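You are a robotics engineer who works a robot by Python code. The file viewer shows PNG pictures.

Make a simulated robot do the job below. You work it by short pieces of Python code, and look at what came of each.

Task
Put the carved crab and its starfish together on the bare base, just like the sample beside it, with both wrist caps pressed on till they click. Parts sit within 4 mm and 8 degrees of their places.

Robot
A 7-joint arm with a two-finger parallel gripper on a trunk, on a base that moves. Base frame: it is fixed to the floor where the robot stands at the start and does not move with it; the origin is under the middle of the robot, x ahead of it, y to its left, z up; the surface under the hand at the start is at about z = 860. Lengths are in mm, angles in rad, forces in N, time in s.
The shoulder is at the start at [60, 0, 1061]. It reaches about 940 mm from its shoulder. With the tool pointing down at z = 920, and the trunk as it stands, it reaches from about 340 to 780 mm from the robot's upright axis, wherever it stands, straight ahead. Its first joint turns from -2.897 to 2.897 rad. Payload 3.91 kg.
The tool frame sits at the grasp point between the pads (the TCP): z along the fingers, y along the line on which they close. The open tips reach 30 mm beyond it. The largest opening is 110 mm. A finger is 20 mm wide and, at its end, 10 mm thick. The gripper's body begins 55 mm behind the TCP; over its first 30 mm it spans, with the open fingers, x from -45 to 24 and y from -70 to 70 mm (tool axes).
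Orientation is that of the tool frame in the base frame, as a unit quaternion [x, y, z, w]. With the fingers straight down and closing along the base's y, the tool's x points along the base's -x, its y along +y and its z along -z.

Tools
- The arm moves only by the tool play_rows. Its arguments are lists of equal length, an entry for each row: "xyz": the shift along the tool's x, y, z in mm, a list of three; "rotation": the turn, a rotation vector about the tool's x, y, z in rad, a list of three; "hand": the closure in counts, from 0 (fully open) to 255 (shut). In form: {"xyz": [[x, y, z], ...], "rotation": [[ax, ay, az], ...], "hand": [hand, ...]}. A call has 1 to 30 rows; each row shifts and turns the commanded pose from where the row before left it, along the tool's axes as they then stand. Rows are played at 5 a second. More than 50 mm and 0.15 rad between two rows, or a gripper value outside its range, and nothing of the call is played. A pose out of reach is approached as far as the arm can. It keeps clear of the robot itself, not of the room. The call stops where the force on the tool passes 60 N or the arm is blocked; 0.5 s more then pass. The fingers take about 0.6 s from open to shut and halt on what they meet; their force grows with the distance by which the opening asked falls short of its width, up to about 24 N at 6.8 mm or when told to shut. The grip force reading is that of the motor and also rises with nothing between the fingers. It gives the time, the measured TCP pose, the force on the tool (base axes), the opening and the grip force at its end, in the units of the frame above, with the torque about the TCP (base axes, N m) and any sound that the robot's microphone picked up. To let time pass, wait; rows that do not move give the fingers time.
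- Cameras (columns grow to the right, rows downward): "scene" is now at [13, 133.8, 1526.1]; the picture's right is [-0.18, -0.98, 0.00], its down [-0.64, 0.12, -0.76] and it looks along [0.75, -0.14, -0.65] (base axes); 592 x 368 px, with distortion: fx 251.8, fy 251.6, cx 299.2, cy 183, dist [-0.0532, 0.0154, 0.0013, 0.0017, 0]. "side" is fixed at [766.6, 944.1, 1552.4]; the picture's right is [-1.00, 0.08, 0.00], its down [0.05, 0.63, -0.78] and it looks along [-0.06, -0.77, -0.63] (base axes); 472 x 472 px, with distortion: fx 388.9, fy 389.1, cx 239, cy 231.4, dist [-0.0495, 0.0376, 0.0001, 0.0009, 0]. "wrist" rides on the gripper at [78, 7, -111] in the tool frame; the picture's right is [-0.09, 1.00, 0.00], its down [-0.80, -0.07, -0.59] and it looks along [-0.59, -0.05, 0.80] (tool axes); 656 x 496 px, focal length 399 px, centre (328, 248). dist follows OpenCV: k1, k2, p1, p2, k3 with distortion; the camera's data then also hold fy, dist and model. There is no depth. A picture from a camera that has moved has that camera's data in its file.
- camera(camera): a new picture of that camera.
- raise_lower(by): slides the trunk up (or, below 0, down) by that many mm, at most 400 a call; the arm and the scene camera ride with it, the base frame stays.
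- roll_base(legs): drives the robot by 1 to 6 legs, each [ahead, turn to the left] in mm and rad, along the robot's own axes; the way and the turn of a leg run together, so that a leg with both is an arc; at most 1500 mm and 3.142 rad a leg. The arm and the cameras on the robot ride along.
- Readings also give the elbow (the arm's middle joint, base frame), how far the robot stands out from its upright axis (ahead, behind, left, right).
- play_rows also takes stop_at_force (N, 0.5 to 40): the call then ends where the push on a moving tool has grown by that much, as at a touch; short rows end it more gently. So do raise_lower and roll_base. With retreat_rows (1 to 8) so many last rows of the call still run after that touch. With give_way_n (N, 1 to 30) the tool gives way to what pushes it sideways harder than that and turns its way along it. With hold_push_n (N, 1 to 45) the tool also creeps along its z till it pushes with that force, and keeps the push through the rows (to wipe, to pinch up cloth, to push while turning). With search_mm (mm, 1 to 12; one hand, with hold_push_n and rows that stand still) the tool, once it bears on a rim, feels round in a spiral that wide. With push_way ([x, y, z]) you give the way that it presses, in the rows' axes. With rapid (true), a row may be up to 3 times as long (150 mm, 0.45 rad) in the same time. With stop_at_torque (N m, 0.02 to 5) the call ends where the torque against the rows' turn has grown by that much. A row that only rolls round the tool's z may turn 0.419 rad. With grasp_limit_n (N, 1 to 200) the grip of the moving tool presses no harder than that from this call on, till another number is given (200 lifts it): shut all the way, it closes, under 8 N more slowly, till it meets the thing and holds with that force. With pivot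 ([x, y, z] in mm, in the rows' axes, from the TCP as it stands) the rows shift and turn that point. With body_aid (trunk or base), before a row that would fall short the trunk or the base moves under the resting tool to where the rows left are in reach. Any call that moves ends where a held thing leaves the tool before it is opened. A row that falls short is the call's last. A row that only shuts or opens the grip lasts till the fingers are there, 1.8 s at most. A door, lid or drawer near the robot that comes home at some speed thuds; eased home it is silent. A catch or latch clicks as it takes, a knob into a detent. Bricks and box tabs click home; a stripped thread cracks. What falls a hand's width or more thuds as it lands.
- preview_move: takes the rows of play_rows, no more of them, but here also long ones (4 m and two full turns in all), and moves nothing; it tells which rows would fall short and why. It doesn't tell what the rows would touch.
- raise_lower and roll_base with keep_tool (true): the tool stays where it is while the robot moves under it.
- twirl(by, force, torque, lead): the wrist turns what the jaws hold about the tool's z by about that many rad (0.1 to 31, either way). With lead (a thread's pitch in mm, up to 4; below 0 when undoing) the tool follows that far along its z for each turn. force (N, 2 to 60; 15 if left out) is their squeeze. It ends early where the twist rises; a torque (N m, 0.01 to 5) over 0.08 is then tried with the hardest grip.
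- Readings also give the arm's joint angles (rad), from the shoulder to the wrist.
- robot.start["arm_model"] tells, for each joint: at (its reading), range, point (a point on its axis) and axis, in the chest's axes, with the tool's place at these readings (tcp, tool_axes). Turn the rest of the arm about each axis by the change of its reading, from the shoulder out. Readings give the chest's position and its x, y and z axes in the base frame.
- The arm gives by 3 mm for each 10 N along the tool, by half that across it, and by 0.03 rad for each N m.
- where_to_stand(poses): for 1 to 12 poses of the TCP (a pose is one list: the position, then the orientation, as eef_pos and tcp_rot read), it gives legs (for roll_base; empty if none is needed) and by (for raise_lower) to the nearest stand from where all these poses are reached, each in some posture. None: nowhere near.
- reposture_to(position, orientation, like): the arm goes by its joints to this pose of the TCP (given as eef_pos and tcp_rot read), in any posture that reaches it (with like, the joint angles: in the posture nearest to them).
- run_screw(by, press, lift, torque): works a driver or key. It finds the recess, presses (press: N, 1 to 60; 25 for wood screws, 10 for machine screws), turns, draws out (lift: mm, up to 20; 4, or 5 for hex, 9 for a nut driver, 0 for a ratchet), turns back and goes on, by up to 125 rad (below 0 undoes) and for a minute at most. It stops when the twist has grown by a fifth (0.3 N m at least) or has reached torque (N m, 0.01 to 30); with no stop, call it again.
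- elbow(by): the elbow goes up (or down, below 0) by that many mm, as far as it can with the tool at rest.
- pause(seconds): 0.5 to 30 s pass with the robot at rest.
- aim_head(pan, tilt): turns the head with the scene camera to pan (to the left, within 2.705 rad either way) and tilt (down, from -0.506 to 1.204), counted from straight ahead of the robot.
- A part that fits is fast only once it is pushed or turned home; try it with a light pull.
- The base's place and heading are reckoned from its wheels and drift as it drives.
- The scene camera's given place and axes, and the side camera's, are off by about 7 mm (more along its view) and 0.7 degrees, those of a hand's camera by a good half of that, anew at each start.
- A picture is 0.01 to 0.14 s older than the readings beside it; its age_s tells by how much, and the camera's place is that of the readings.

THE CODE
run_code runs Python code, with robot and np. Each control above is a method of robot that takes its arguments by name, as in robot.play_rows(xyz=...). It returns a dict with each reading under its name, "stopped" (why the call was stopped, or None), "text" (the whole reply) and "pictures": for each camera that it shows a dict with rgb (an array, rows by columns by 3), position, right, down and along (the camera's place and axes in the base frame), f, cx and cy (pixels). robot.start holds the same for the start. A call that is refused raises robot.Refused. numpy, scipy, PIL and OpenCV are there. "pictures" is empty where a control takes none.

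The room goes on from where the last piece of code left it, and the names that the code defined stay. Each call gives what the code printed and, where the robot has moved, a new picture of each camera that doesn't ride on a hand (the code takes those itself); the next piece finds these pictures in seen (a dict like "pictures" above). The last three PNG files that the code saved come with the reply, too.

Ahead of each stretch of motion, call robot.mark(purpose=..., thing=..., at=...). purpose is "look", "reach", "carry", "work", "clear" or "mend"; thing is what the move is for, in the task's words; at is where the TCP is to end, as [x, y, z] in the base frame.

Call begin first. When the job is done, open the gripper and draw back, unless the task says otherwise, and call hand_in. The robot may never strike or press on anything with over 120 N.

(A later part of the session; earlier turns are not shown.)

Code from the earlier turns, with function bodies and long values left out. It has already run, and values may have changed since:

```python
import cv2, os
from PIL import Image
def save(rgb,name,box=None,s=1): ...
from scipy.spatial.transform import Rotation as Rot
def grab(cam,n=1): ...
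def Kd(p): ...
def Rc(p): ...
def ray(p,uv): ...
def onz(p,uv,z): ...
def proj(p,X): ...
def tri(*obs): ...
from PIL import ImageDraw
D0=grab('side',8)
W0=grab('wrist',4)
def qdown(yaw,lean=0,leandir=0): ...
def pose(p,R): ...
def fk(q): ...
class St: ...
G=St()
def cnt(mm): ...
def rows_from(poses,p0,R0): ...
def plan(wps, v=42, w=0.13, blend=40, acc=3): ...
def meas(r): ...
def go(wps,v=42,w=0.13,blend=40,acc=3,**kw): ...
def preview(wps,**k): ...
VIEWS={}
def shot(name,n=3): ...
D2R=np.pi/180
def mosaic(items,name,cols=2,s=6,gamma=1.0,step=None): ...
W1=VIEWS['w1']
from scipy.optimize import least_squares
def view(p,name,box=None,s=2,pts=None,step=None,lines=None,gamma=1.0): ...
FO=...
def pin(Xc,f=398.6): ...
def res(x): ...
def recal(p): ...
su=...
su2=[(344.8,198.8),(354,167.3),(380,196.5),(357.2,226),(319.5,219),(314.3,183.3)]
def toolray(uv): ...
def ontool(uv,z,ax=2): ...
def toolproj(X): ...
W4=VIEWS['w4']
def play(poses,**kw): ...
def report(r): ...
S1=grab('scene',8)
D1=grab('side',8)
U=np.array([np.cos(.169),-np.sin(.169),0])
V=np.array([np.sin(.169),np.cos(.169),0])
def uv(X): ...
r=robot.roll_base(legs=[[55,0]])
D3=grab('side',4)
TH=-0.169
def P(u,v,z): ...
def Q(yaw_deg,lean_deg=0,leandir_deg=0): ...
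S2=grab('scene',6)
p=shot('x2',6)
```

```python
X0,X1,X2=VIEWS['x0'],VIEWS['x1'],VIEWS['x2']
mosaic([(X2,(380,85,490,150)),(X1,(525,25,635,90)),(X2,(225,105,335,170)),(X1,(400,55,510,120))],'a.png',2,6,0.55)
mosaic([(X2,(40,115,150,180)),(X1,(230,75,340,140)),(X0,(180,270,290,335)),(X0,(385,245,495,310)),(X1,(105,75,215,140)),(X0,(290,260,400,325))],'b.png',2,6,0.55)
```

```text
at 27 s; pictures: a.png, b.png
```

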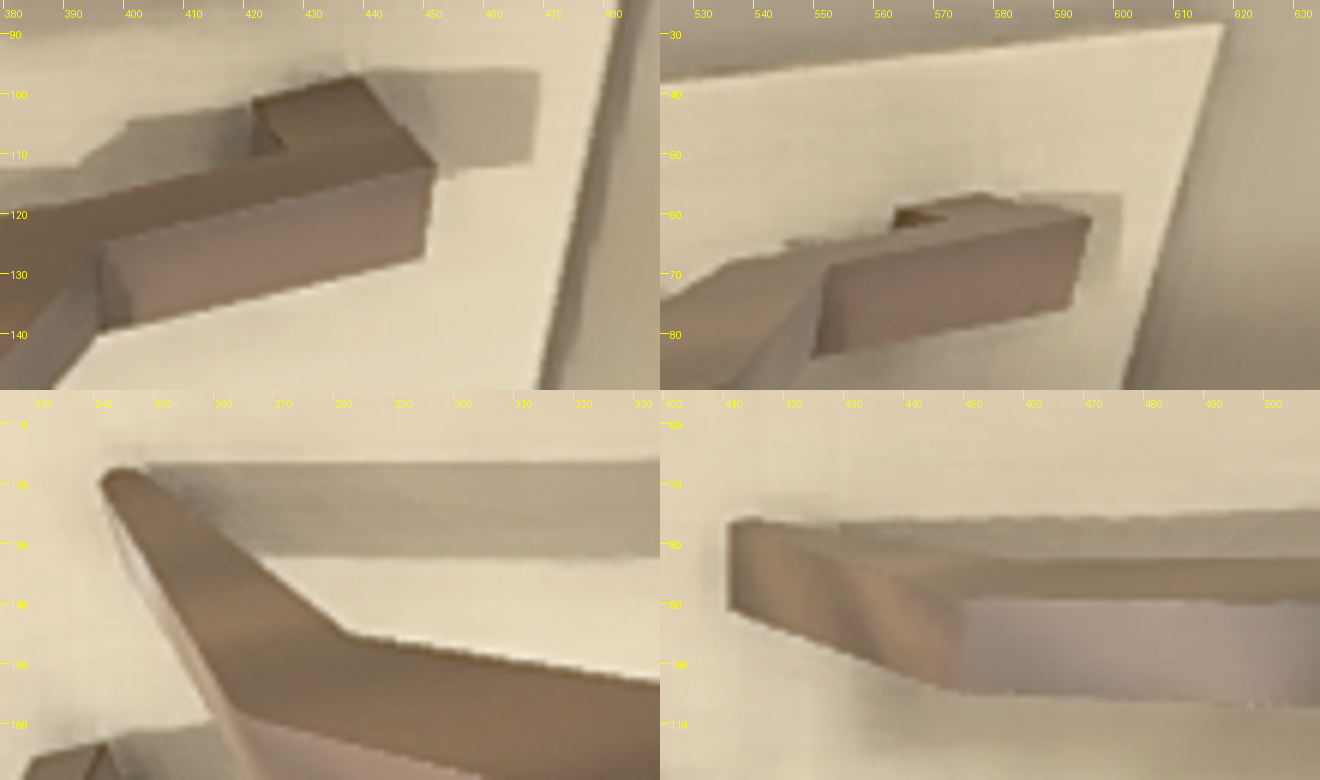

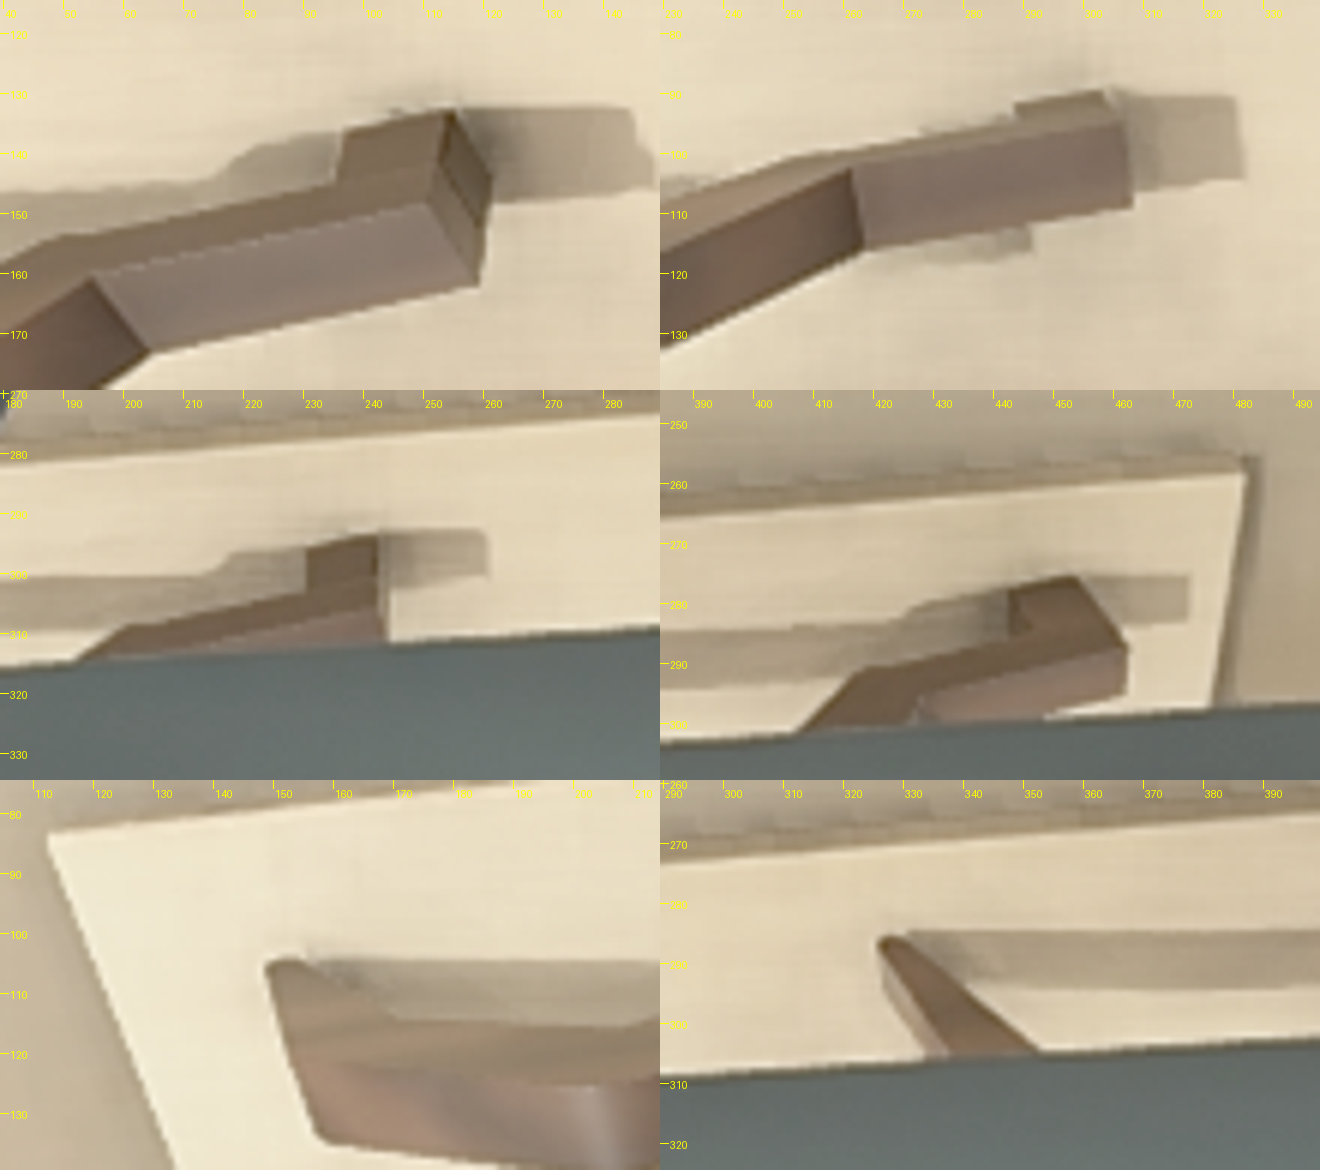

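```python
from scipy import ndimage as ndi
def blob(p,uv,rad=14,dark=True):
    g=p['rgb'].astype(float).mean(2); u,v=int(uv[0]),int(uv[1])
    a=g[max(v-rad,0):v+rad+1,max(u-rad,0):u+rad+1]; a=ndi.zoom(a,4,order=1,grid_mode=True,mode='nearest')
    hi=np.percentile(a,80); c=a[(v-max(v-rad,0))*4-6:(v-max(v-rad,0))*4+10,(u-max(u-rad,0))*4-6:(u-max(u-rad,0))*4+10]; lo=np.percentile(c,90)
    lab,n=ndi.label(a<(hi+lo)/2); k=lab[(v-max(v-rad,0))*4+2,(u-max(u-rad,0))*4+2]
    yy,xx=np.nonzero(lab==k)
    return (max(u-rad,0)+(xx.mean()+.5)/4-.5, max(v-rad,0)+(yy.mean()+.5)/4-.5)
OBS={}
def ob(name,**k): OBS.setdefault(name,{}).update(k)
ob('A_pbb',x2=(439.3,96.8),x1=(578.3,56.3),x0=(454,275.2))
ob('A_pbf',x2=(421.5,101),x1=(563.3,58.8),x0=(442.3,277.7))
ob('A_tbn',x2=(452,112),x1=(596.3,60.3),x0=(462.5,287.2))
ob('A_tbf',x2=(450,127.2),x1=(593,75.7),x0=(462.3,295))
ob('A_tfn',x2=(396,124.8),x1=(552,69))
ob('A_tff',x2=(395.7,140),x1=(549.7,84))
ob('A_tip',x2=(244.7,117.3),x1=(414.5,75.7),x0=(328.5,285))
ob('B_pbb',x2=(113.8,132.5),x1=(303.2,89.2),x0=(242.2,293.3))
ob('B_pbf',x2=(96.7,136.2),x1=(288.3,91.7),x0=(230.4,295.7))
ob('B_tbn',x2=(110.2,148),x1=(306,94.3),x0=(242.3,305))
ob('B_tbf',x2=(119.3,162),x1=(308.3,108.8))
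ob('B_tfn',x2=(55,161),x1=(261.3,102.3))
ob('B_tff',x2=(64.5,173.3),x1=(263.4,116))
ob('trayL',x1=(618.3,28.5),x0=(482,258.3))
ob('h3',x1=blob(X1,(476,216),9),x2=blob(X2,(338,261),11))
ob('h4',x1=blob(X1,(432,219),10),x2=blob(X2,(291,264),10))
ob('h6',x1=blob(X1,(345,227),11),x2=blob(X2,(199,271),12))
ob('C_tbl',x1=(388.3,126.3),x2=(222.8,179.3)); ob('C_tbr',x1=(402.3,124.5),x2=(236.3,177.2))
print(OBS['h3'],OBS['h4'],OBS['h6'])
FO+= [(39.6,-1,1,(280,174.3)),(39.6,-1,-1,(287,217.5))]
FO=FO[:8]
CN=np.array([78.5,7.1,-111.5]); 
CRm=Rot.concatenate([p['tR'].inv()*Rot.from_matrix(p['R0']) for p in VIEWS.values()]).mean()
CN=np.mean([p['tR'].inv().apply(p['pos0']-p['tp']) for p in VIEWS.values()],0); print(CN)
def prior_pose(p,wc=0.5):
    Rcm=Rot.from_matrix(p['R0'])*CRm.inv(); pc=p['pos0']-Rcm.apply(CN)
    return wc*pc+(1-wc)*p['tp'], p['tR']*Rot.from_rotvec((p['tR'].inv()*Rcm).as_rotvec()*wc)
PTS={}
def setview(p,tp,tR):
    p['tpa'],p['tRa']=tp,tR
    t,R=G.cal; p['position']=tp+tR.apply(t); M=(tR*R).as_matrix(); p['right'],p['down'],p['along']=M[:,0],M[:,1],M[:,2]
def recal(p): setview(p,*prior_pose(p,G.wc))
G.wc=0.5
def BA(wc=0.5,sp=0.6,sr=0.002,apply=True,verbose=True):
    names=[n for n,o in OBS.items() if len(o)>=2]; vs=sorted({v for n in names for v in OBS[n]})
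    pri=[prior_pose(VIEWS[v],wc) for v in vs]
    Xi=np.array([tri(*[(VIEWS[v],q) for v,q in OBS[n].items()])[0] for n in names])
    pi=np.array([i for i,n in enumerate(names) for v in OBS[n]]); vi=np.array([vs.index(v) for n in names for v in OBS[n]]); Z=np.array([q for n in names for q in OBS[n].values()])
    TP=np.array([a for a,b in pri]); TR=Rot.concatenate([b for a,b in pri]); nv=len(vs)
    FX=lambda x:np.array([[sx*(10+x[6]),sy*(op/2+x[7]),30+x[8]] for op,sy,sx,q in FO]); FZ=np.array([f[3] for f in FO])
    def f(x,raw=False):
        t=CN+x[:3];R=CRm*Rot.from_rotvec(x[3:6]); d=x[9:9+6*nv].reshape(nv,6); X=x[9+6*nv:].reshape(-1,3)
        tp=TP+d[:,:3]; tR=Rot.from_rotvec(d[:,3:])*TR
        e=pin(R.inv().apply(tR[vi].inv().apply(X[pi]-tp[vi])-t))-Z
        ef=pin(R.inv().apply(FX(x)-t))-FZ
        if raw: return e,ef,t,R,tp,tR,X,d
        return np.r_[e.ravel()/0.4,ef.ravel()/0.5,x[:3]/3,x[3:6]/0.006,x[6]/.7,x[7]/1,x[8]/.7,(d[:,:3]/sp).ravel(),(d[:,3:]/sr).ravel()]
    s=least_squares(f,np.r_[np.zeros(9+6*nv),Xi.ravel()],loss='soft_l1',f_scale=2,x_scale=np.r_[1,1,1,.003,.003,.003,1,1,1,np.tile([1,1,1,.003,.003,.003],nv),np.ones(Xi.size)])
    e,ef,t,R,tp,tR,X,d=f(s.x,True)
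    if verbose:
        print('cost',round(s.cost,1),'rms',e.std().round(2),'fing',ef.std().round(2),'cal',s.x[:3],s.x[3:6].round(4).tolist(),s.x[6:9])
        for k in np.nonzero(np.abs(e).max(1)>1.0)[0]: print('  bad',names[pi[k]],vs[vi[k]],e[k])
        if verbose>1:
            for v,dd in zip(vs,d): print('  ',v,dd[:3],(dd[3:]*1000))
    if apply:
        G.cal=(t,R)
        for p in VIEWS.values(): recal(p)
        for i,v in enumerate(vs): setview(VIEWS[v],tp[i],tR[i])
        for n,x in zip(names,X): PTS[n]=x
ob('star',w1=su[0],w2=su2[0])
for i in range(5): ob('starn%d'%i,w1=su[6+i],w2=su2[1+i])
ob('pegfoot',w4=(342.9,117.6),w1=(644.8,141.3))
ob('stipL',w0=(425.5,35.5),w1=(302,234.5)); ob('stipR',w0=(439,38.5),w1=(317,235))
for wc in (0,1,0.5): BA(wc,verbose=2)
for n in PTS: print(n,uv(PTS[n]))
```

```text
{'x1': (np.float64(477.86349306431276), np.float64(214.87161097099622)), 'x2': (np.float64(337.7695497630332), np.float64(261.29431279620854))} {'x1': (np.float64(432.06029297632904), np.float64(219.74306363989135)), 'x2': (np.float64(289.1434632093402), np.float64(266.9266562584849))} {'x1': (np.float64(345.3503100088574), np.float64(227.012621789194)), 'x2': (np.float64(198.435618066561), np.float64(271.422147385103))}
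[  78.87    7.27 -112.07]
cost 28.6 rms 0.22 fing 0.52 cal [-2.28 -3.79  2.68] [-0.0047, 0.0033, -0.0053] [-0.22  1.11 -0.18]
  bad C_tbl x1 [0.96 1.13]
   w0 [0.12 0.11 0.02] [ 0.29 -0.32 -0.08]
   w1 [-0.18  0.23 -0.09] [0.28 0.26 0.34]
   w2 [-0.11 -0.29  0.02] [-0.07  0.01 -0.17]
   w4 [ 0.16 -0.05  0.05] [-0.06 -0.19 -0.01]
   x0 [ 0.12 -0.34  0.23] [-0.5  -0.75 -0.94]
   x1 [-0.05  0.17  0.17] [ 0.33  0.56 -1.06]
   x2 [-0.07  0.16 -0.42] [ 0.41 -0.19  1.52]
cost 29.0 rms 0.22 fing 0.51 cal [-2.36 -4.    3.17] [-0.0053, 0.0046, -0.0058] [-0.24  1.   -0.06]
  bad C_tbl x1 [0.97 1.12]
   w0 [0.31 0.35 0.1 ] [ 1.02 -0.82 -0.27]
   w1 [-0.31 -0.31 -0.18] [-0.48  0.5   0.27]
   w2 [-0.28  0.05 -0.01] [-0.01  0.05 -0.11]
   w4 [ 0.27 -0.08  0.08] [-0.1  -0.32 -0.01]
   x0 [-0.07  0.29  0.16] [ 0.37 -0.19  0.86]
   x1 [-0.16  0.13  0.07] [-0.25  0.66  0.05]
   x2 [ 0.23 -0.43 -0.23] [ 0.27 -0.55 -0.2 ]
cost 27.8 rms 0.22 fing 0.52 cal [-2.32 -3.9   2.92] [-0.005, 0.004, -0.0055] [-0.23  1.06 -0.12]
  bad C_tbl x1 [0.97 1.13]
   w0 [0.21 0.23 0.06] [ 0.65 -0.57 -0.18]
   w1 [-0.24 -0.04 -0.14] [-0.11  0.38  0.3 ]
   w2 [-0.19 -0.12  0.01] [-0.04  0.03 -0.14]
   w4 [ 0.22 -0.07  0.07] [-0.08 -0.25 -0.01]
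   x0 [ 0.02 -0.02  0.2 ] [-0.06 -0.47 -0.05]
   x1 [-0.11  0.15  0.12] [ 0.05  0.61 -0.5 ]
   x2 [ 0.08 -0.13 -0.33] [ 0.33 -0.37  0.63]
A_pbb [692.62 655.47 869.97]
A_pbf [693.29 644.03 871.69]
A_tbn [692.14 659.22 888.1 ]
A_tbf [702.64 659.92 888.06]
A_tfn [693.89 625.8  893.97]
A_tff [703.87 626.04 895.08]
A_tip [696.16 531.91 869.49]
B_pbb [698.44 443.99 871.32]
B_pbf [699.23 432.17 872.69]
B_tbn [698.19 447.28 888.4 ]
B_tbf [709.09 447.82 888.71]
B_tfn [699.03 413.87 896.3 ]
B_tff [709.41 413.45 895.78]
trayL [676.53 681.43 866.42]
h3 [804.58 584.17 908.42]
h4 [805.59 545.22 910.02]
h6 [809.09 470.07 906.55]
C_tbl [728.85 510.34 889.13]
C_tbr [727.12 520.64 890.52]
star [351.72 -22.89 871.75]
starn0 [338.86 -19.79 872.03]
starn1 [350.07  -9.99 873.17]
starn2 [363.94 -17.81 871.76]
starn3 [360.12 -32.6  872.43]
starn4 [344.85 -33.96 872.29]
pegfoot [368.88 165.22 884.15]
stipL [433.62 -40.82 883.47]
stipR [434.53 -30.04 883.4 ]
at 27 s; pictures: none, as the robot has not moved
```

```python
W7=VIEWS['w7']
print('B tip',uv(onz(X1,(153,104.3),870)),'A tip',uv(onz(X1,(414.5,75.7),870)))
# bare disc sockets from side camera (old frame)
sk={'armR':(326.3,246.3),'L1R':(318.3,251),'L2R':(309.5,251),'L3R':(301.5,247.5),'L4R':(295.8,241.6),'armL':(324,228.8),'L1L':(315.6,224),'L2L':(307.3,223.2),'L3L':(300.2,225.3),'L4L':(295.3,230.2),'eyeR':(332,240.4),'eyeL':(331,235),'shC':(308.3,236.6),'shR':(308.9,245.1),'shL':(307.7,228.2)}
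SK={k:onz(D1,q,921) for k,q in sk.items()}
c=(SK['eyeR']+SK['eyeL'])/2
lat=SK['L2R']+SK['L1R']+SK['L3R']-SK['L2L']-SK['L1L']-SK['L3L']; lat/=np.linalg.norm(lat); bk=np.cross(lat,[0,0,1]); print(np.degrees(np.arctan2(bk[1],bk[0])))
for k in SK: print(k,((SK[k]-c)@bk).round(1),((SK[k]-c)@lat).round(1))
e1=tri((W0,(318.5,245.5)),(D0,(271.3,148)))[0]; e2=tri((W0,(316.7,264.5)),(D0,(264.7,147.7)))[0]; cs=(e1+e2)/2; print(e1,e2)
a=-9.8*D2R; lats=-np.array([np.cos(a),np.sin(a),0]); bks=np.cross(lats,[0,0,1])
def sf(X): return np.array([(X-cs)@bks,(X-cs)@lats,X[2]]).round(1)
print('L2R tip',sf((PTS['stipL']+PTS['stipR'])/2))
for k,q in {'L2R':(318.5,182),'L3R':(309,193.5),'L2L':(215,177.5),'L3L':(223,190),'L4R':(283,194.5),'L4L':(248.3,193.3)}.items(): print(k,sf(onz(D1,q,883)))
print('L3R tip',sf(onz(W0,(500.5,85),883)),sf(onz(W1,(403,268.5),883)),sf(onz(W1,(415,274.5),883)),sf(onz(W4,(102,214),883)),sf(onz(W4,(114,225),883)))
print('L1R',sf(onz(W0,(333,62),883)),sf(onz(W0,(346,59),883)))
view(S2,'a.png',(395,160,515,265),9); view(S1,'b.png',(300,160,400,265),9)
```

```text
B tip [700.64 320.33 870.  ] A tip [696.27 532.05 870.  ]
-9.73265410108547
armR 16.0 34.6
L1R 36.9 53.8
L2R 58.2 55.7
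L3R 77.2 44.4
L4R 90.6 23.3
armL 16.1 -34.7
L1L 36.6 -53.2
L2L 58.3 -54.7
L3L 77.4 -44.0
L4L 90.8 -22.2
eyeR -0.2 10.7
eyeL 0.2 -10.7
shC 58.5 0.9
shR 58.6 33.8
shL 58.3 -33.4
[ 565.67 -212.17  959.28] [ 587.06 -215.91  959.32]
L2R tip [ 78.3 170.2 883.4]
L2R [ 75.5 170.4 883. ]
L3R [146.3 136.1 883. ]
L2L [  78.1 -168.   883. ]
L3L [ 150.7 -132.6  883. ]
L4R [159.3  55.5 883. ]
L4L [162.3 -52.  883. ]
L3R tip [146.  139.1 883. ] [146.4 138.6 883. ] [156.  132.7 883. ] [146.1 138.2 883. ] [152.9 131.2 883. ]
L1R [  0.4 144.5 883. ] [ 10.9 147.8 883. ]
at 27 s; pictures: a.png, b.png
```

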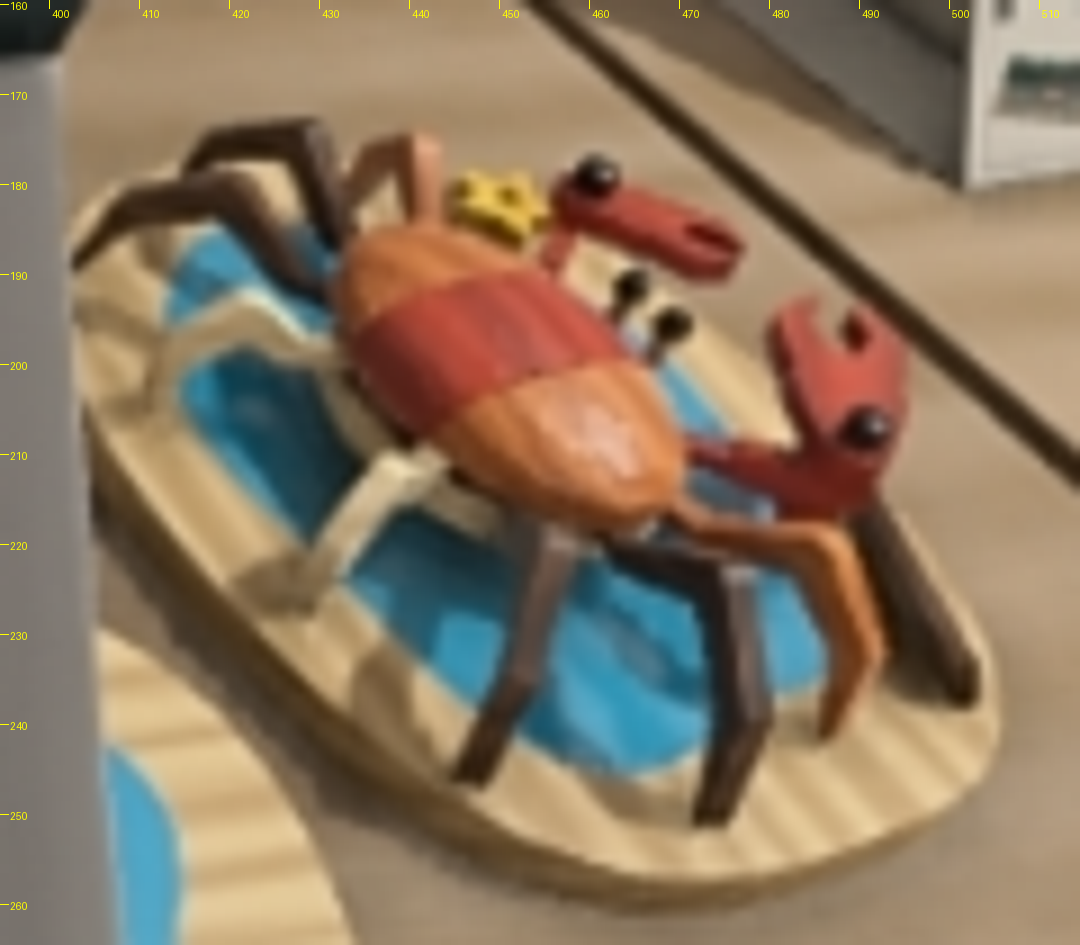

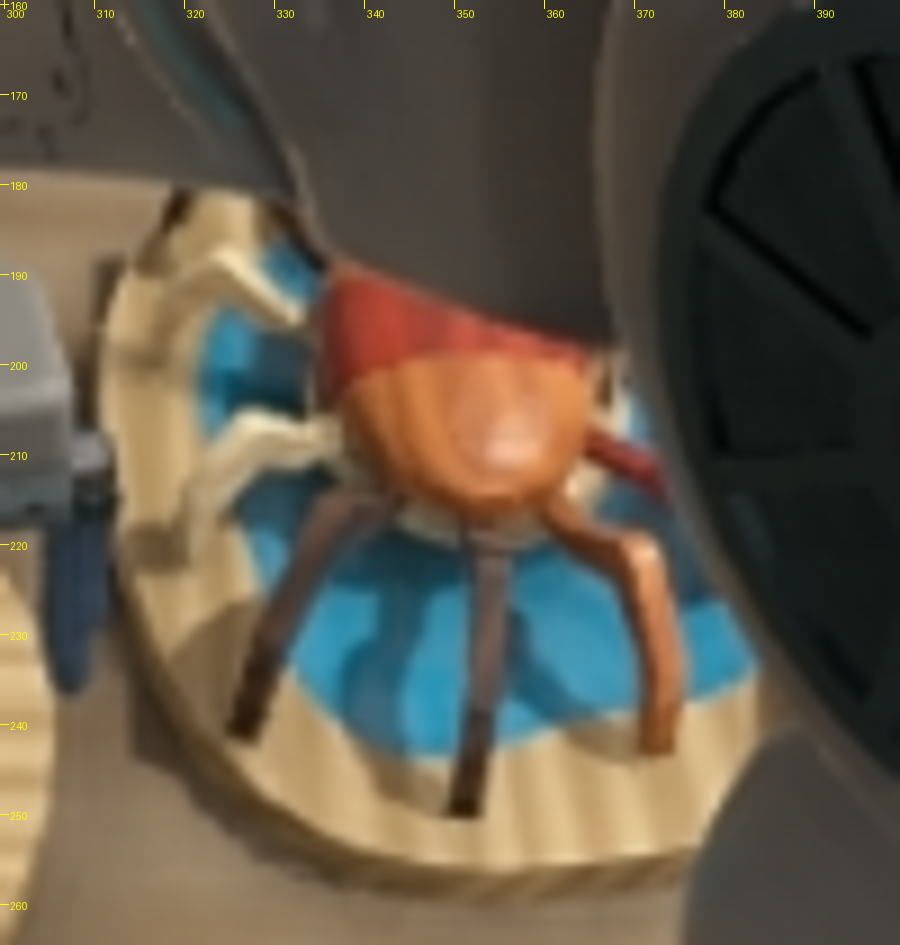

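```python
def onplane(p,q,o,n):
    v=ray(p,q); t=((np.array(o)-p['position'])@n)/(v@n); X=p['position']+v*t[:,None]; return X[0] if np.ndim(q)==1 else X
def rect(p,o,ex,ey,xr,yr,s=6,gamma=1.,step=10,pts=None,name=None):
    xs=np.arange(xr[0],xr[1],1/s); ys=np.arange(yr[1],yr[0],-1/s); Xg,Yg=np.meshgrid(xs,ys)
    Wd=np.array(o)+Xg[...,None]*ex+Yg[...,None]*ey
    K,d=Kd(p); Xc=(Wd.reshape(-1,3)-p['position'])@Rc(p)
    if np.any(d): q=proj(p,Wd.reshape(-1,3))
    else: q=pin(Xc)
    q=q.reshape(*Xg.shape,2).astype(np.float32)
    im=cv2.remap(p['rgb'],q[...,0],q[...,1],cv2.INTER_CUBIC); im=Image.fromarray((255*(im/255.)**gamma).astype(np.uint8)); dr=ImageDraw.Draw(im)
    f=lambda x,y:((x-xr[0])*s,(yr[1]-y)*s)
    for x in range(int(np.ceil(xr[0]/step)*step),int(xr[1]),step):
        dr.text((f(x,0)[0]+2,2),str(x),fill=(255,255,0))
        for y in range(int(np.ceil(yr[0]/step)*step),int(yr[1]),step):
            a,b=f(x,y); dr.line([(a-2,b),(a+2,b)],fill=(0,255,255)); dr.line([(a,b-2),(a,b+2)],fill=(0,255,255))
    for y in range(int(np.ceil(yr[0]/step)*step),int(yr[1]),step): dr.text((2,f(0,y)[1]-4),str(y),fill=(255,255,0))
    if pts is not None:
        for x,y in pts:
            a,b=f(x,y); dr.ellipse([a-2,b-2,a+2,b+2],outline=(0,255,0))
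    if name: im.save(name)
    return im
Z=np.array([0,0,1.])
ZT=869.5
def legplane(p,qpeg,qtip):
    a=onz(p,qpeg,ZT);b=onz(p,qtip,ZT);d=(b-a)/np.linalg.norm(b-a); return a,d,np.cross(Z,d),np.linalg.norm(b-a)
a,d,n,L=legplane(X2,(439.3,96.8),(244.7,117.3)); print(uv(a),uv(d),L)
q=[(439.3,96.8),(421.5,101),(452,112),(396,124.8),(427,109),(382,119.5),(337,153.5),(340,176.3),(263.5,158.7),(282.5,145),(244.7,117.3)]
X=onplane(X2,q,a,n); pr=np.c_[(X-a)@d,X[:,2]-ZT]; print(pr)
print('tilt',np.degrees(np.arctan2(*(pr[3]-pr[2])[::-1])),np.degrees(np.arctan2(*(pr[5]-pr[4])[::-1])),np.degrees(np.arctan2(pr[0,0]-pr[2,0],pr[2,1]-pr[0,1])))
rect(X2,a,d,Z,(-15,140),(-10,80),8,0.6,name='a.png')
a2,d2,n2,L2=legplane(X2,(292.5,196),(407.5,188.7)); print(uv(a2),uv(d2),L2)
rect(X2,a2,d2,Z,(-15,110),(-10,70),8,1.3,name='b.png')
```

```text
[692.86 655.52 869.5 ] [ 0.03 -1.    0.  ] 123.84471756881862
[[  0.     0.  ]
 [ 11.38   2.59]
 [ -4.11  17.65]
 [ 29.81  24.8 ]
 [  9.58  11.87]
 [ 37.34  18.  ]
 [ 65.35  46.33]
 [ 64.32  65.8 ]
 [107.53  44.58]
 [ 97.14  33.45]
 [123.84   0.  ]]
tilt 11.905141514678963 12.451332959154211 13.12216386607532
[767.76 552.   869.5 ] [0.01 1.   0.  ] 89.37342490752597
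at 27 s; pictures: a.png, b.png
```

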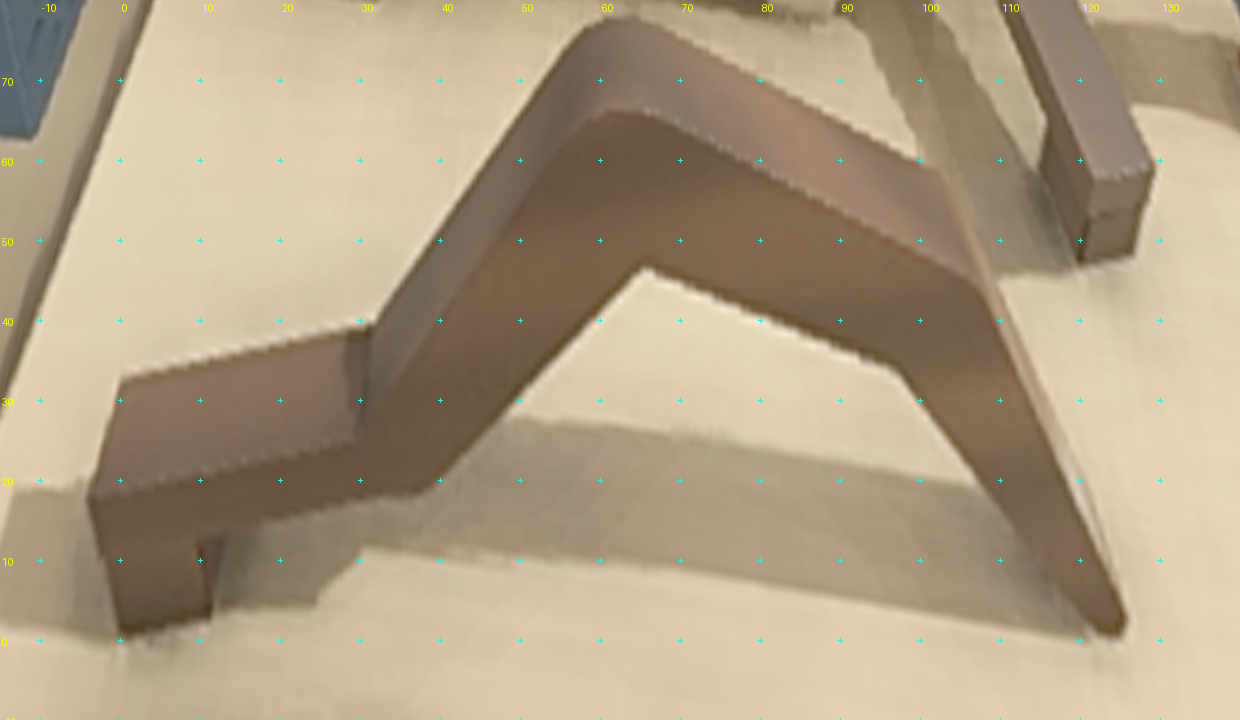

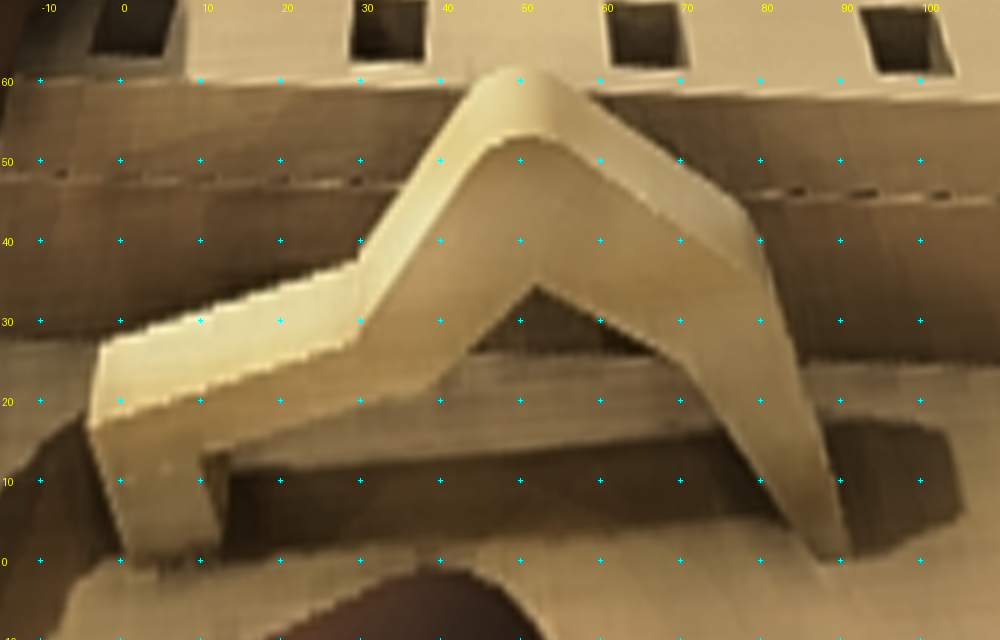

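```python
FLIP=Rot.from_quat([0,1,0,0])
def legR(yaw,tilt,roll=0): return Rot.from_euler('z',TH+yaw*D2R)*Rot.from_euler('x',roll*D2R)*Rot.from_euler('y',-tilt*D2R)
def untilt(pr,t):
    c,s=np.cos(t*D2R),np.sin(t*D2R); pr=np.array(pr,float); return np.c_[pr[:,0]*c+pr[:,1]*s,-pr[:,0]*s+pr[:,1]*c]
PROF={}
PROF['dark']=untilt([(0,0),(11.4,2.5),(9.4,11.9),(37.3,18),(65.3,46.3),(97.1,33.4),(121.8,0.8),(123.8,0),(125.7,1.5),(125.5,3.8),(108.3,43),(105,46.5),(67,65.3),(62,66.2),(57.5,64),(29.8,24.9),(-4.0,17.6)],12.5)
PROF['cream']=untilt(np.array([(1.3,0),(12.5,3.5),(9.7,12.7),(38.5,21.7),(52,34.3),(70.5,25),(86.5,0.8),(88.5,0),(90.7,1),(90.7,3),(81.5,33),(79,36.5),(55,52),(50.5,53.2),(45.5,50.7),(29.5,27.3),(-4.1,17)])-[1.3,0],17.7)
print(PROF['dark'].T,PROF['cream'].T)
class Mesh:
    def __init__(s): s.faces=[]; s.edges=[]   # faces: (verts,normal); edges: (A,B,n1,n2)
    def extrude(s,prof,y0,y1,M=np.eye(3),o=np.zeros(3)):
        pr=np.array(prof,float); n=len(pr)
        if np.sum(pr[:,0]*np.roll(pr[:,1],-1)-np.roll(pr[:,0],-1)*pr[:,1])<0: pr=pr[::-1]
        T=lambda i,y:M@np.array([pr[i%n,0],y,pr[i%n,1]])+o
        ny=M@np.array([0,1.,0]); ns=[]
        for i in range(n):
            d=pr[(i+1)%n]-pr[i]; ns.append(M@np.array([d[1],0,-d[0]])/np.linalg.norm(d))
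        s.faces+= [(np.array([T(i,y0) for i in range(n)]),-ny),(np.array([T(i,y1) for i in range(n)]),ny)]
        for i in range(n):
            s.faces.append((np.array([T(i,y0),T(i+1,y0),T(i+1,y1),T(i,y1)]),ns[i]))
            s.edges+=[(T(i,y0),T(i+1,y0),-ny,ns[i]),(T(i,y1),T(i+1,y1),ny,ns[i]),(T(i,y0),T(i,y1),ns[i-1],ns[i])]
        return s
    def hit(s,cam,X,eps=0.3):
        h=np.zeros(len(X),bool); D=X-cam; Ln=np.linalg.norm(D,axis=1); D=D/Ln[:,None]
        for vs,n in s.faces:
            if (cam-vs[0])@n<=0: continue
            dn=D@n; t=((vs[0]-cam)@n)/np.where(np.abs(dn)<1e-9,1e-9,dn); k=(t>0)&(t<Ln-eps)&~h
            if not k.any(): continue
            I=cam+D[k]*t[k,None]; ax=[a for a in range(3) if a!=np.argmax(np.abs(n))]; x,y=I[:,ax[0]],I[:,ax[1]]; px,py=vs[:,ax[0]],vs[:,ax[1]]; ins=np.zeros(len(x),bool)
            for i in range(len(vs)):
                j=i-1
                if py[i]!=py[j]: ins^=((py[i]>y)!=(py[j]>y))&(x<(px[j]-px[i])*(y-py[i])/(py[j]-py[i])+px[i])
            h[np.nonzero(k)[0][ins]]=True
        return h
    def samples(s,cam,ds=2.,crease=False):
        Xs=[];Ds=[]
        for A,B,n1,n2 in s.edges:
            if n1 is not None:
                f1,f2=(cam-A)@n1>0,(cam-A)@n2>0
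                if not((f1!=f2) or (crease and f1 and n1@n2<0.8)): continue
            L=np.linalg.norm(B-A); m=max(1,int(L/ds)); t=(np.arange(m)+.5)/m
            t=t[(t*L>0.8)&((1-t)*L>0.8)]
            Xs+=[A+(B-A)*k for k in t]; Ds+=[(B-A)/L]*len(t)
        Xs,Ds=np.array(Xs),np.array(Ds); k=~s.hit(cam,Xs); return Xs[k],Ds[k]
def handmask(p,q):
    # True where picture points are hidden by the gripper body or the fingers
    q=np.array(q); h=(q[:,1]>322-(q[:,0]-50)*0.058-4)|(q[:,0]<3)|(q[:,0]>652)|(q[:,1]<3)
    return h
def fingers(op):
    m=Mesh(); M=np.array([[0,1,0],[1,0,0],[0,0,1.]])
    for sg in (-1,1):
        a=op/2+0.3; m.extrude([(sg*a,31),(sg*(a+11.5),31),(sg*(a+13),8),(sg*(a+18),8),(sg*(a+20),-55),(sg*a,-55)],-11,11,M)
    return m
def edgefit(views,mesh,posefn,x0,sig,rad=(6,3,2),crease=False,ds=2.,keep=None,minG=6,verbose=True):
    x=np.array(x0,float); x00=x.copy(); sig=np.array(sig,float)
    for R_ in rad:
        data=[]
        for p in views:
            o,R=posefn(x); cam=R.inv().apply(p['position']-o); Xs,Ds=mesh.samples(cam,ds,crease)
            if keep is not None: k=keep(Xs); Xs,Ds=Xs[k],Ds[k]
            Wd=R.apply(Xs)+o; q=proj(p,Wd); k=~handmask(p,q)&~fingers(p['open']).hit(G.cal[0],p['tRa'].inv().apply(Wd-p['tpa']),-0.5)
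            Xs,Ds,Wd,q=Xs[k],Ds[k],Wd[k],q[k]
            if len(q)==0: continue
            t=proj(p,Wd+R.apply(Ds)*0.5)-q; tl=np.linalg.norm(t,axis=1); t/=tl[:,None]; n=np.c_[-t[:,1],t[:,0]]
            ss=np.arange(-R_-1,R_+1.01,0.25); im=cv2.GaussianBlur(p['rgb'].astype(np.float32),(0,0),0.6)
            prof=0
            for dt in (-1,0,1):
                g=(q[:,None]+n[:,None]*ss[None,:,None]+t[:,None]*dt).astype(np.float32); prof=prof+cv2.remap(im,g[...,0],g[...,1],cv2.INTER_CUBIC)/3
            gm=np.linalg.norm(prof[:,4:]-prof[:,:-4],axis=2); sm=ss[2:-2]; gw=gm*np.exp(-(sm/(1.6*R_))**2)
            i=np.clip(gw[:,1:-1].argmax(1)+1,1,len(sm)-2); ar=np.arange(len(i)); a,b,c=gm[ar,i-1],gm[ar,i],gm[ar,i+1]
            off=sm[i]+np.clip(0.5*(a-c)/np.minimum(a-2*b+c,-1e-6),-1,1)*0.25; k=(b>minG)&(np.abs(off)<=R_)&(tl>0.15)
            data.append((p,Xs[k],n[k],(q+n*off[:,None])[k]))
        def f(x):
            o,R=posefn(x); return np.concatenate([np.sum((pin((R.apply(Xs)+o-p['position'])@Rc(p))-z)*n,1)/0.7 for p,Xs,n,z in data]+[(x-x00)/sig])
        s=least_squares(f,x,loss='cauchy',f_scale=1.0); x=s.x
    e=f(x)[:-len(x)]*0.7
    if verbose: print('fit',x,'n',len(e),'med|e|',np.median(np.abs(e)).round(2))
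    return x
def overlay(p,items,name,box=None,s=3,gamma=.75,crease=True,extra=None):
    pts=[]
    for mesh,o,R in items:
        Xs,_=mesh.samples(R.inv().apply(p['position']-o),1.5,crease); pts.append(proj(p,R.apply(Xs)+o))
    pts=np.concatenate(pts)
    if box is None:
        k=~handmask(p,pts); lo=pts[k].min(0)-20; hi=pts[k].max(0)+20; box=(max(lo[0],0),max(lo[1],0),min(hi[0],656),min(hi[1],340))
    box=tuple(int(b) for b in box); im=view(p,None,box,s,gamma=gamma,pts=extra); d=ImageDraw.Draw(im)
    for u,v in pts:
        x,y=(u-box[0]+.5)*s,(v-box[1]+.5)*s; d.rectangle([x-.5,y-.5,x+.5,y+.5],fill=(0,255,0))
    if name: im.save(name)
    return im
def hcat(ims,name):
    M=Image.new('RGB',(sum(i.width for i in ims),max(i.height for i in ims))); x=0
    for i in ims: M.paste(i,(x,0)); x+=i.width
    M.save(name)
HT=5.25
MESH={k:Mesh().extrude(v,-HT,HT) for k,v in PROF.items()}
TILT={'dark':12.5,'cream':17.7,'orange':14.5}
def traypose(kind): return lambda x:(P(x[0],x[1],x[2]),legR(x[3],TILT[kind]+x[4],x[5]))
LEG={}
LEG['A']=edgefit([X1,X2],MESH['dark'],traypose('dark'),[698.1,655.7,869.5,-88.2,0,0],[3,3,2,3,.5,.5])
LEG['B']=edgefit([X1,X2,X0],MESH['dark'],traypose('dark'),[703.7,444,869.5,-89,0,0],[3,3,2,3,.5,.5])
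LEG['C']=edgefit([X1,X2],MESH['dark'],traypose('dark'),[732,515.5,869.5,0,0,0],[3,3,2,3,.5,.5])
LEG['E']=edgefit([X1,X2],MESH['cream'],traypose('cream'),[773,553,869.5,89.5,0,0],[3,3,2,3,.5,.5])
its=[(MESH['dark'],*traypose('dark')(LEG[k])) for k in 'ABC']+[(MESH['cream'],*traypose('cream')(LEG['E']))]
overlay(X1,its,'a.png',(130,30,620,280),2.6)
GRIP=np.array([35,0,34.])
oA,RA=traypose('dark')(LEG['A']); gA=oA+RA.apply(GRIP); tA=RA*FLIP
pre=gA+RA.apply([0,0,55])
preview([(pre,tA,cnt(34)),(gA,tA,cnt(34))])
```

```text
[[  0.    11.67  11.75  40.31  73.77 102.03 119.09 120.87 123.05 123.35 115.04 112.58  79.55  74.86  69.99  34.48  -0.1 ]
 [  0.    -0.03   9.58   9.5   31.07  11.59 -25.58 -26.8  -25.74 -23.45  18.54  22.67  49.25  51.21  50.04  17.86  18.05]] [[  0.    11.73  11.86  42.04  58.73  73.53  81.41  83.07  85.47  86.08  86.44  85.12  66.97  63.05  57.52  35.17   0.02]
 [  0.    -0.07   9.54   9.36  17.26   2.78 -25.14 -26.51 -26.23 -24.32   7.05  11.15  33.21  35.72  34.86  17.43  17.84]]
fit [698.04 656.09 869.85 -88.32  -0.13  -0.11] n 361 med|e| 0.38
fit [704.07 443.95 870.83 -89.5   -0.15  -0.28] n 296 med|e| 0.22
fit [731.76 517.9  871.51   2.26  -1.85   5.21] n 155 med|e| 0.73
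fit [772.38 552.84 870.25  89.48  -0.18   0.11] n 229 med|e| 0.3
16 every row is in reach
at 27 s; pictures: scene, side, a.png
```

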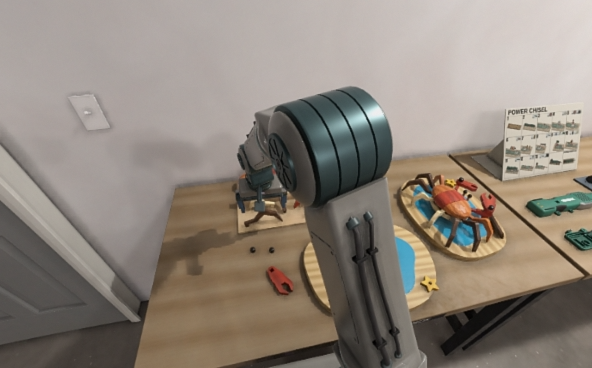

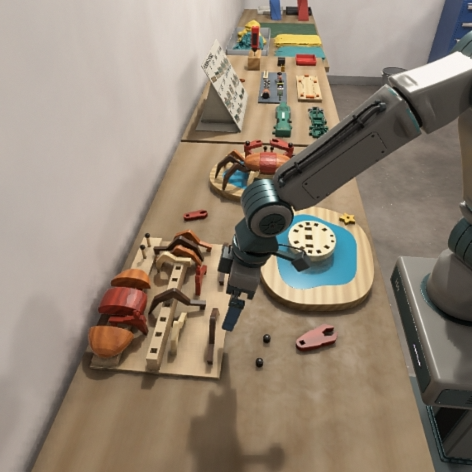

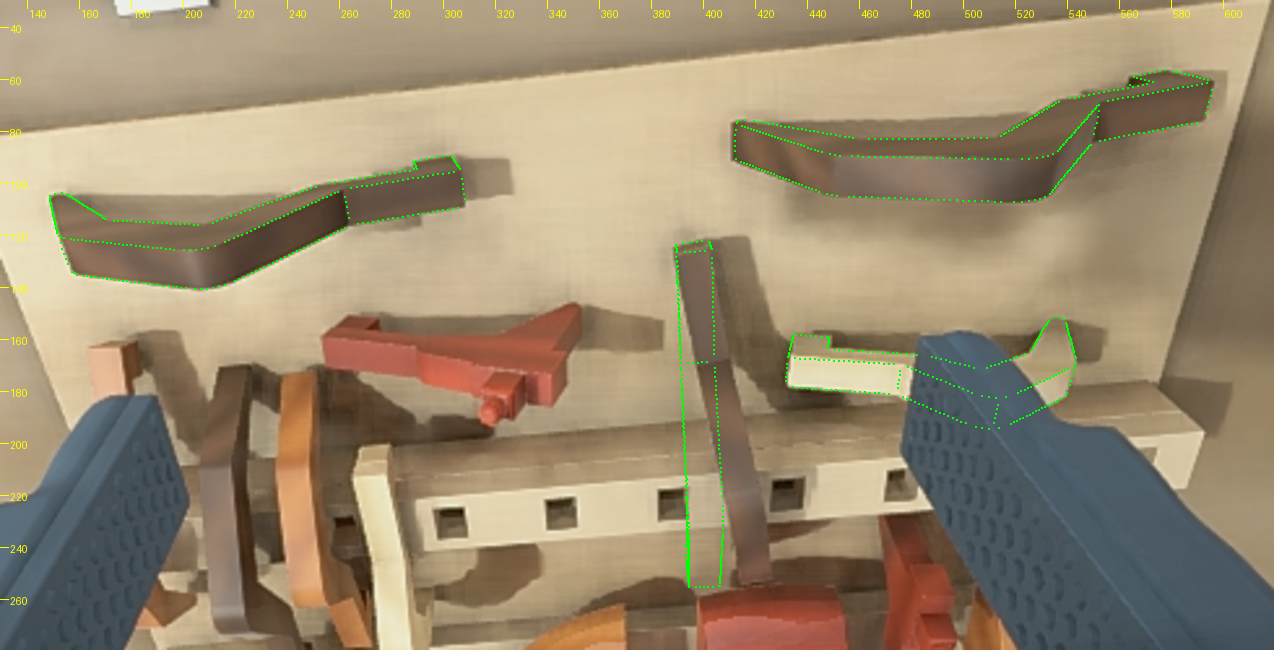

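```python
robot.mark(purpose='reach',thing='crab leg (dark)',at=gA.tolist())
go([(pre+[0,0,25],tA,cnt(34)),(pre,tA,cnt(34))],w=0.14)
p=shot('x3',4)
x=edgefit([p],MESH['dark'],traypose('dark'),LEG['A'],[3,3,.5,3,.3,.3],rad=(8,4,2))
overlay(p,[(MESH['dark'],*traypose('dark')(x))],'a.png',(200,20,460,330),3.5)
```

```text
t 30.2 pos [796.1 515.  963.6] err [-0.43  0.66 -0.68] rot err [-0.001, 0.004, -0.002] F [0.3, 0.5, 0.3] T [0.0, 0.02, -0.02] open 33.7 gf 0.1 q [-0.78, 0.77, -0.58, 1.48, 0.21, 1.07, 1.76]
fit [696.44 660.46 877.74 -88.12  -4.43  -0.12] n 115 med|e| 0.19
at 30 s; pictures: scene, side, a.png
```

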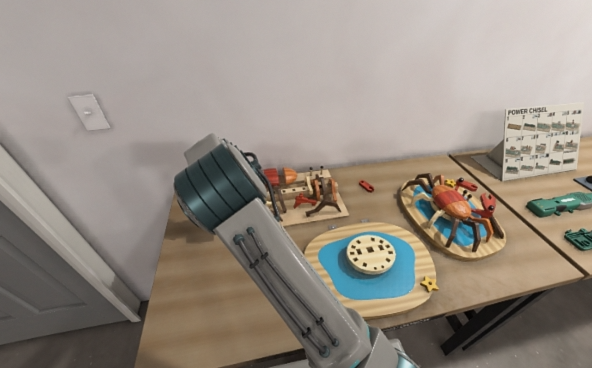

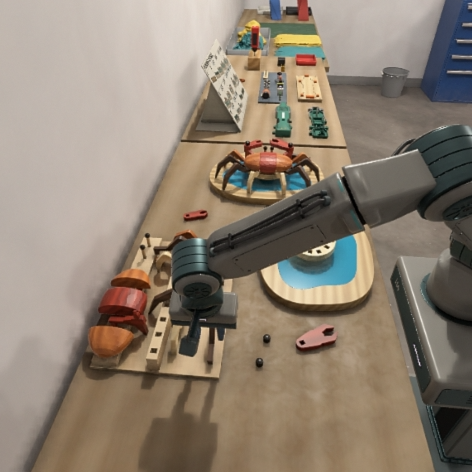

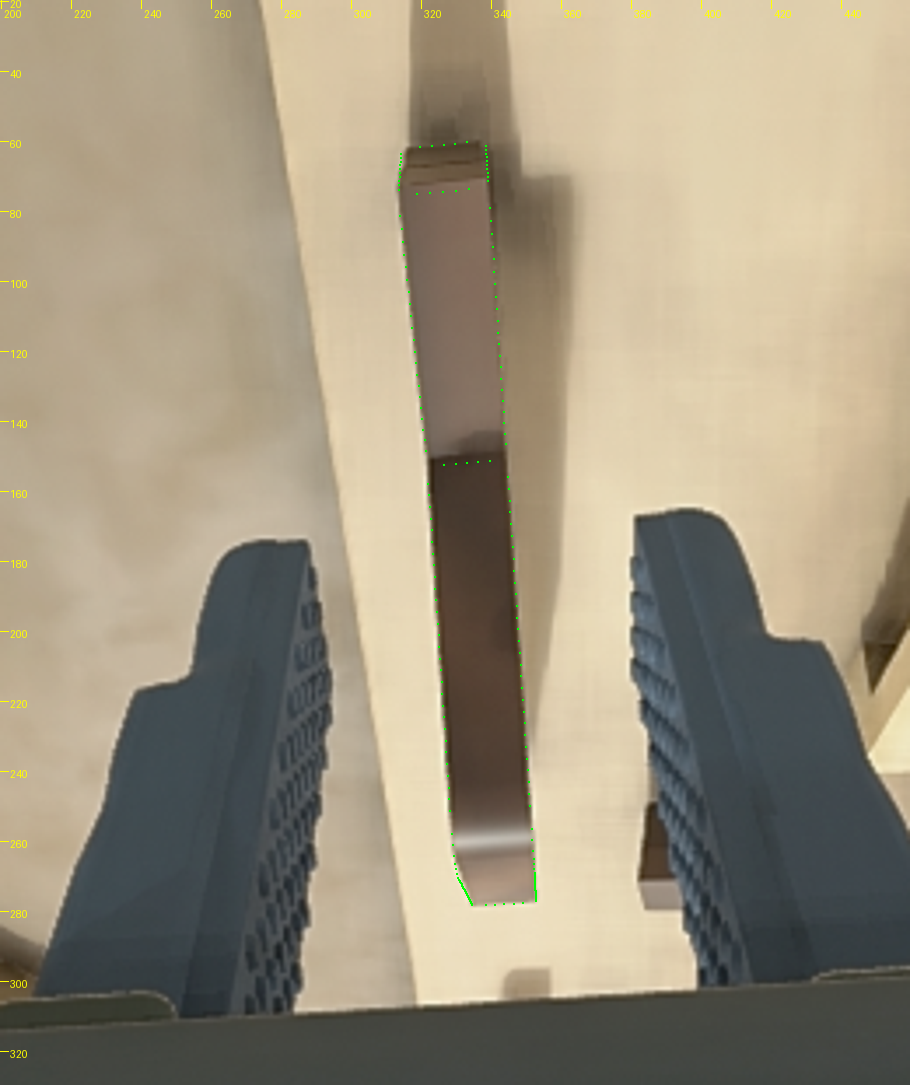

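```python
X3=VIEWS['x3']
mosaic([(X3,(302,50,352,85)),(X3,(308,132,358,167))],'a.png',2,13,0.7)
ob('A_tbn',x3=(313.5,72.3));ob('A_tbf',x3=(339.2,70.3));ob('A_tfn',x3=(321.9,150.3));ob('A_tff',x3=(343.9,148.4));ob('A_pbb',x3=(315.6,61.7))
FO+=[(33.7,-1,1,(287.3,173.8)),(33.7,1,1,(380.6,166.6))]
BA(verbose=2)
for n in PTS:
    if n[0] in 'Ath': print(n,uv(PTS[n]))
```

```text
cost 33.0 rms 0.23 fing 0.48 cal [-2.66 -4.47  3.2 ] [-0.0036, 0.0072, -0.005] [-0.27  0.92 -0.12]
  bad C_tbl x1 [0.96 1.12]
   w0 [0.17 0.17 0.04] [ 0.46 -0.44 -0.13]
   w1 [-0.19 -0.16 -0.1 ] [-0.29  0.29  0.39]
   w2 [-0.2   0.06 -0.  ] [ 0.    0.03 -0.14]
   w4 [ 0.23 -0.07  0.07] [-0.08 -0.26 -0.01]
   x0 [-0.09  0.01  0.34] [-0.22 -0.52  0.17]
   x1 [-0.14  0.37 -0.06] [ 0.03  0.73 -0.19]
   x2 [-0.22  0.13 -0.13] [ 1.35 -0.02  0.56]
   x3 [ 0.47 -0.53 -0.14] [-0.48 -0.45  0.1 ]
A_pbb [692.22 656.28 869.84]
A_pbf [692.81 644.65 871.84]
A_tbn [691.73 659.99 887.95]
A_tbf [702.31 660.49 888.19]
A_tfn [693.   625.99 895.01]
A_tff [703.39 626.55 895.31]
A_tip [695.88 532.63 869.28]
trayL [675.99 682.04 866.67]
h3 [804.2  584.93 908.18]
h4 [805.31 546.   909.64]
h6 [808.98 470.9  905.86]
at 30 s; pictures: a.png
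```

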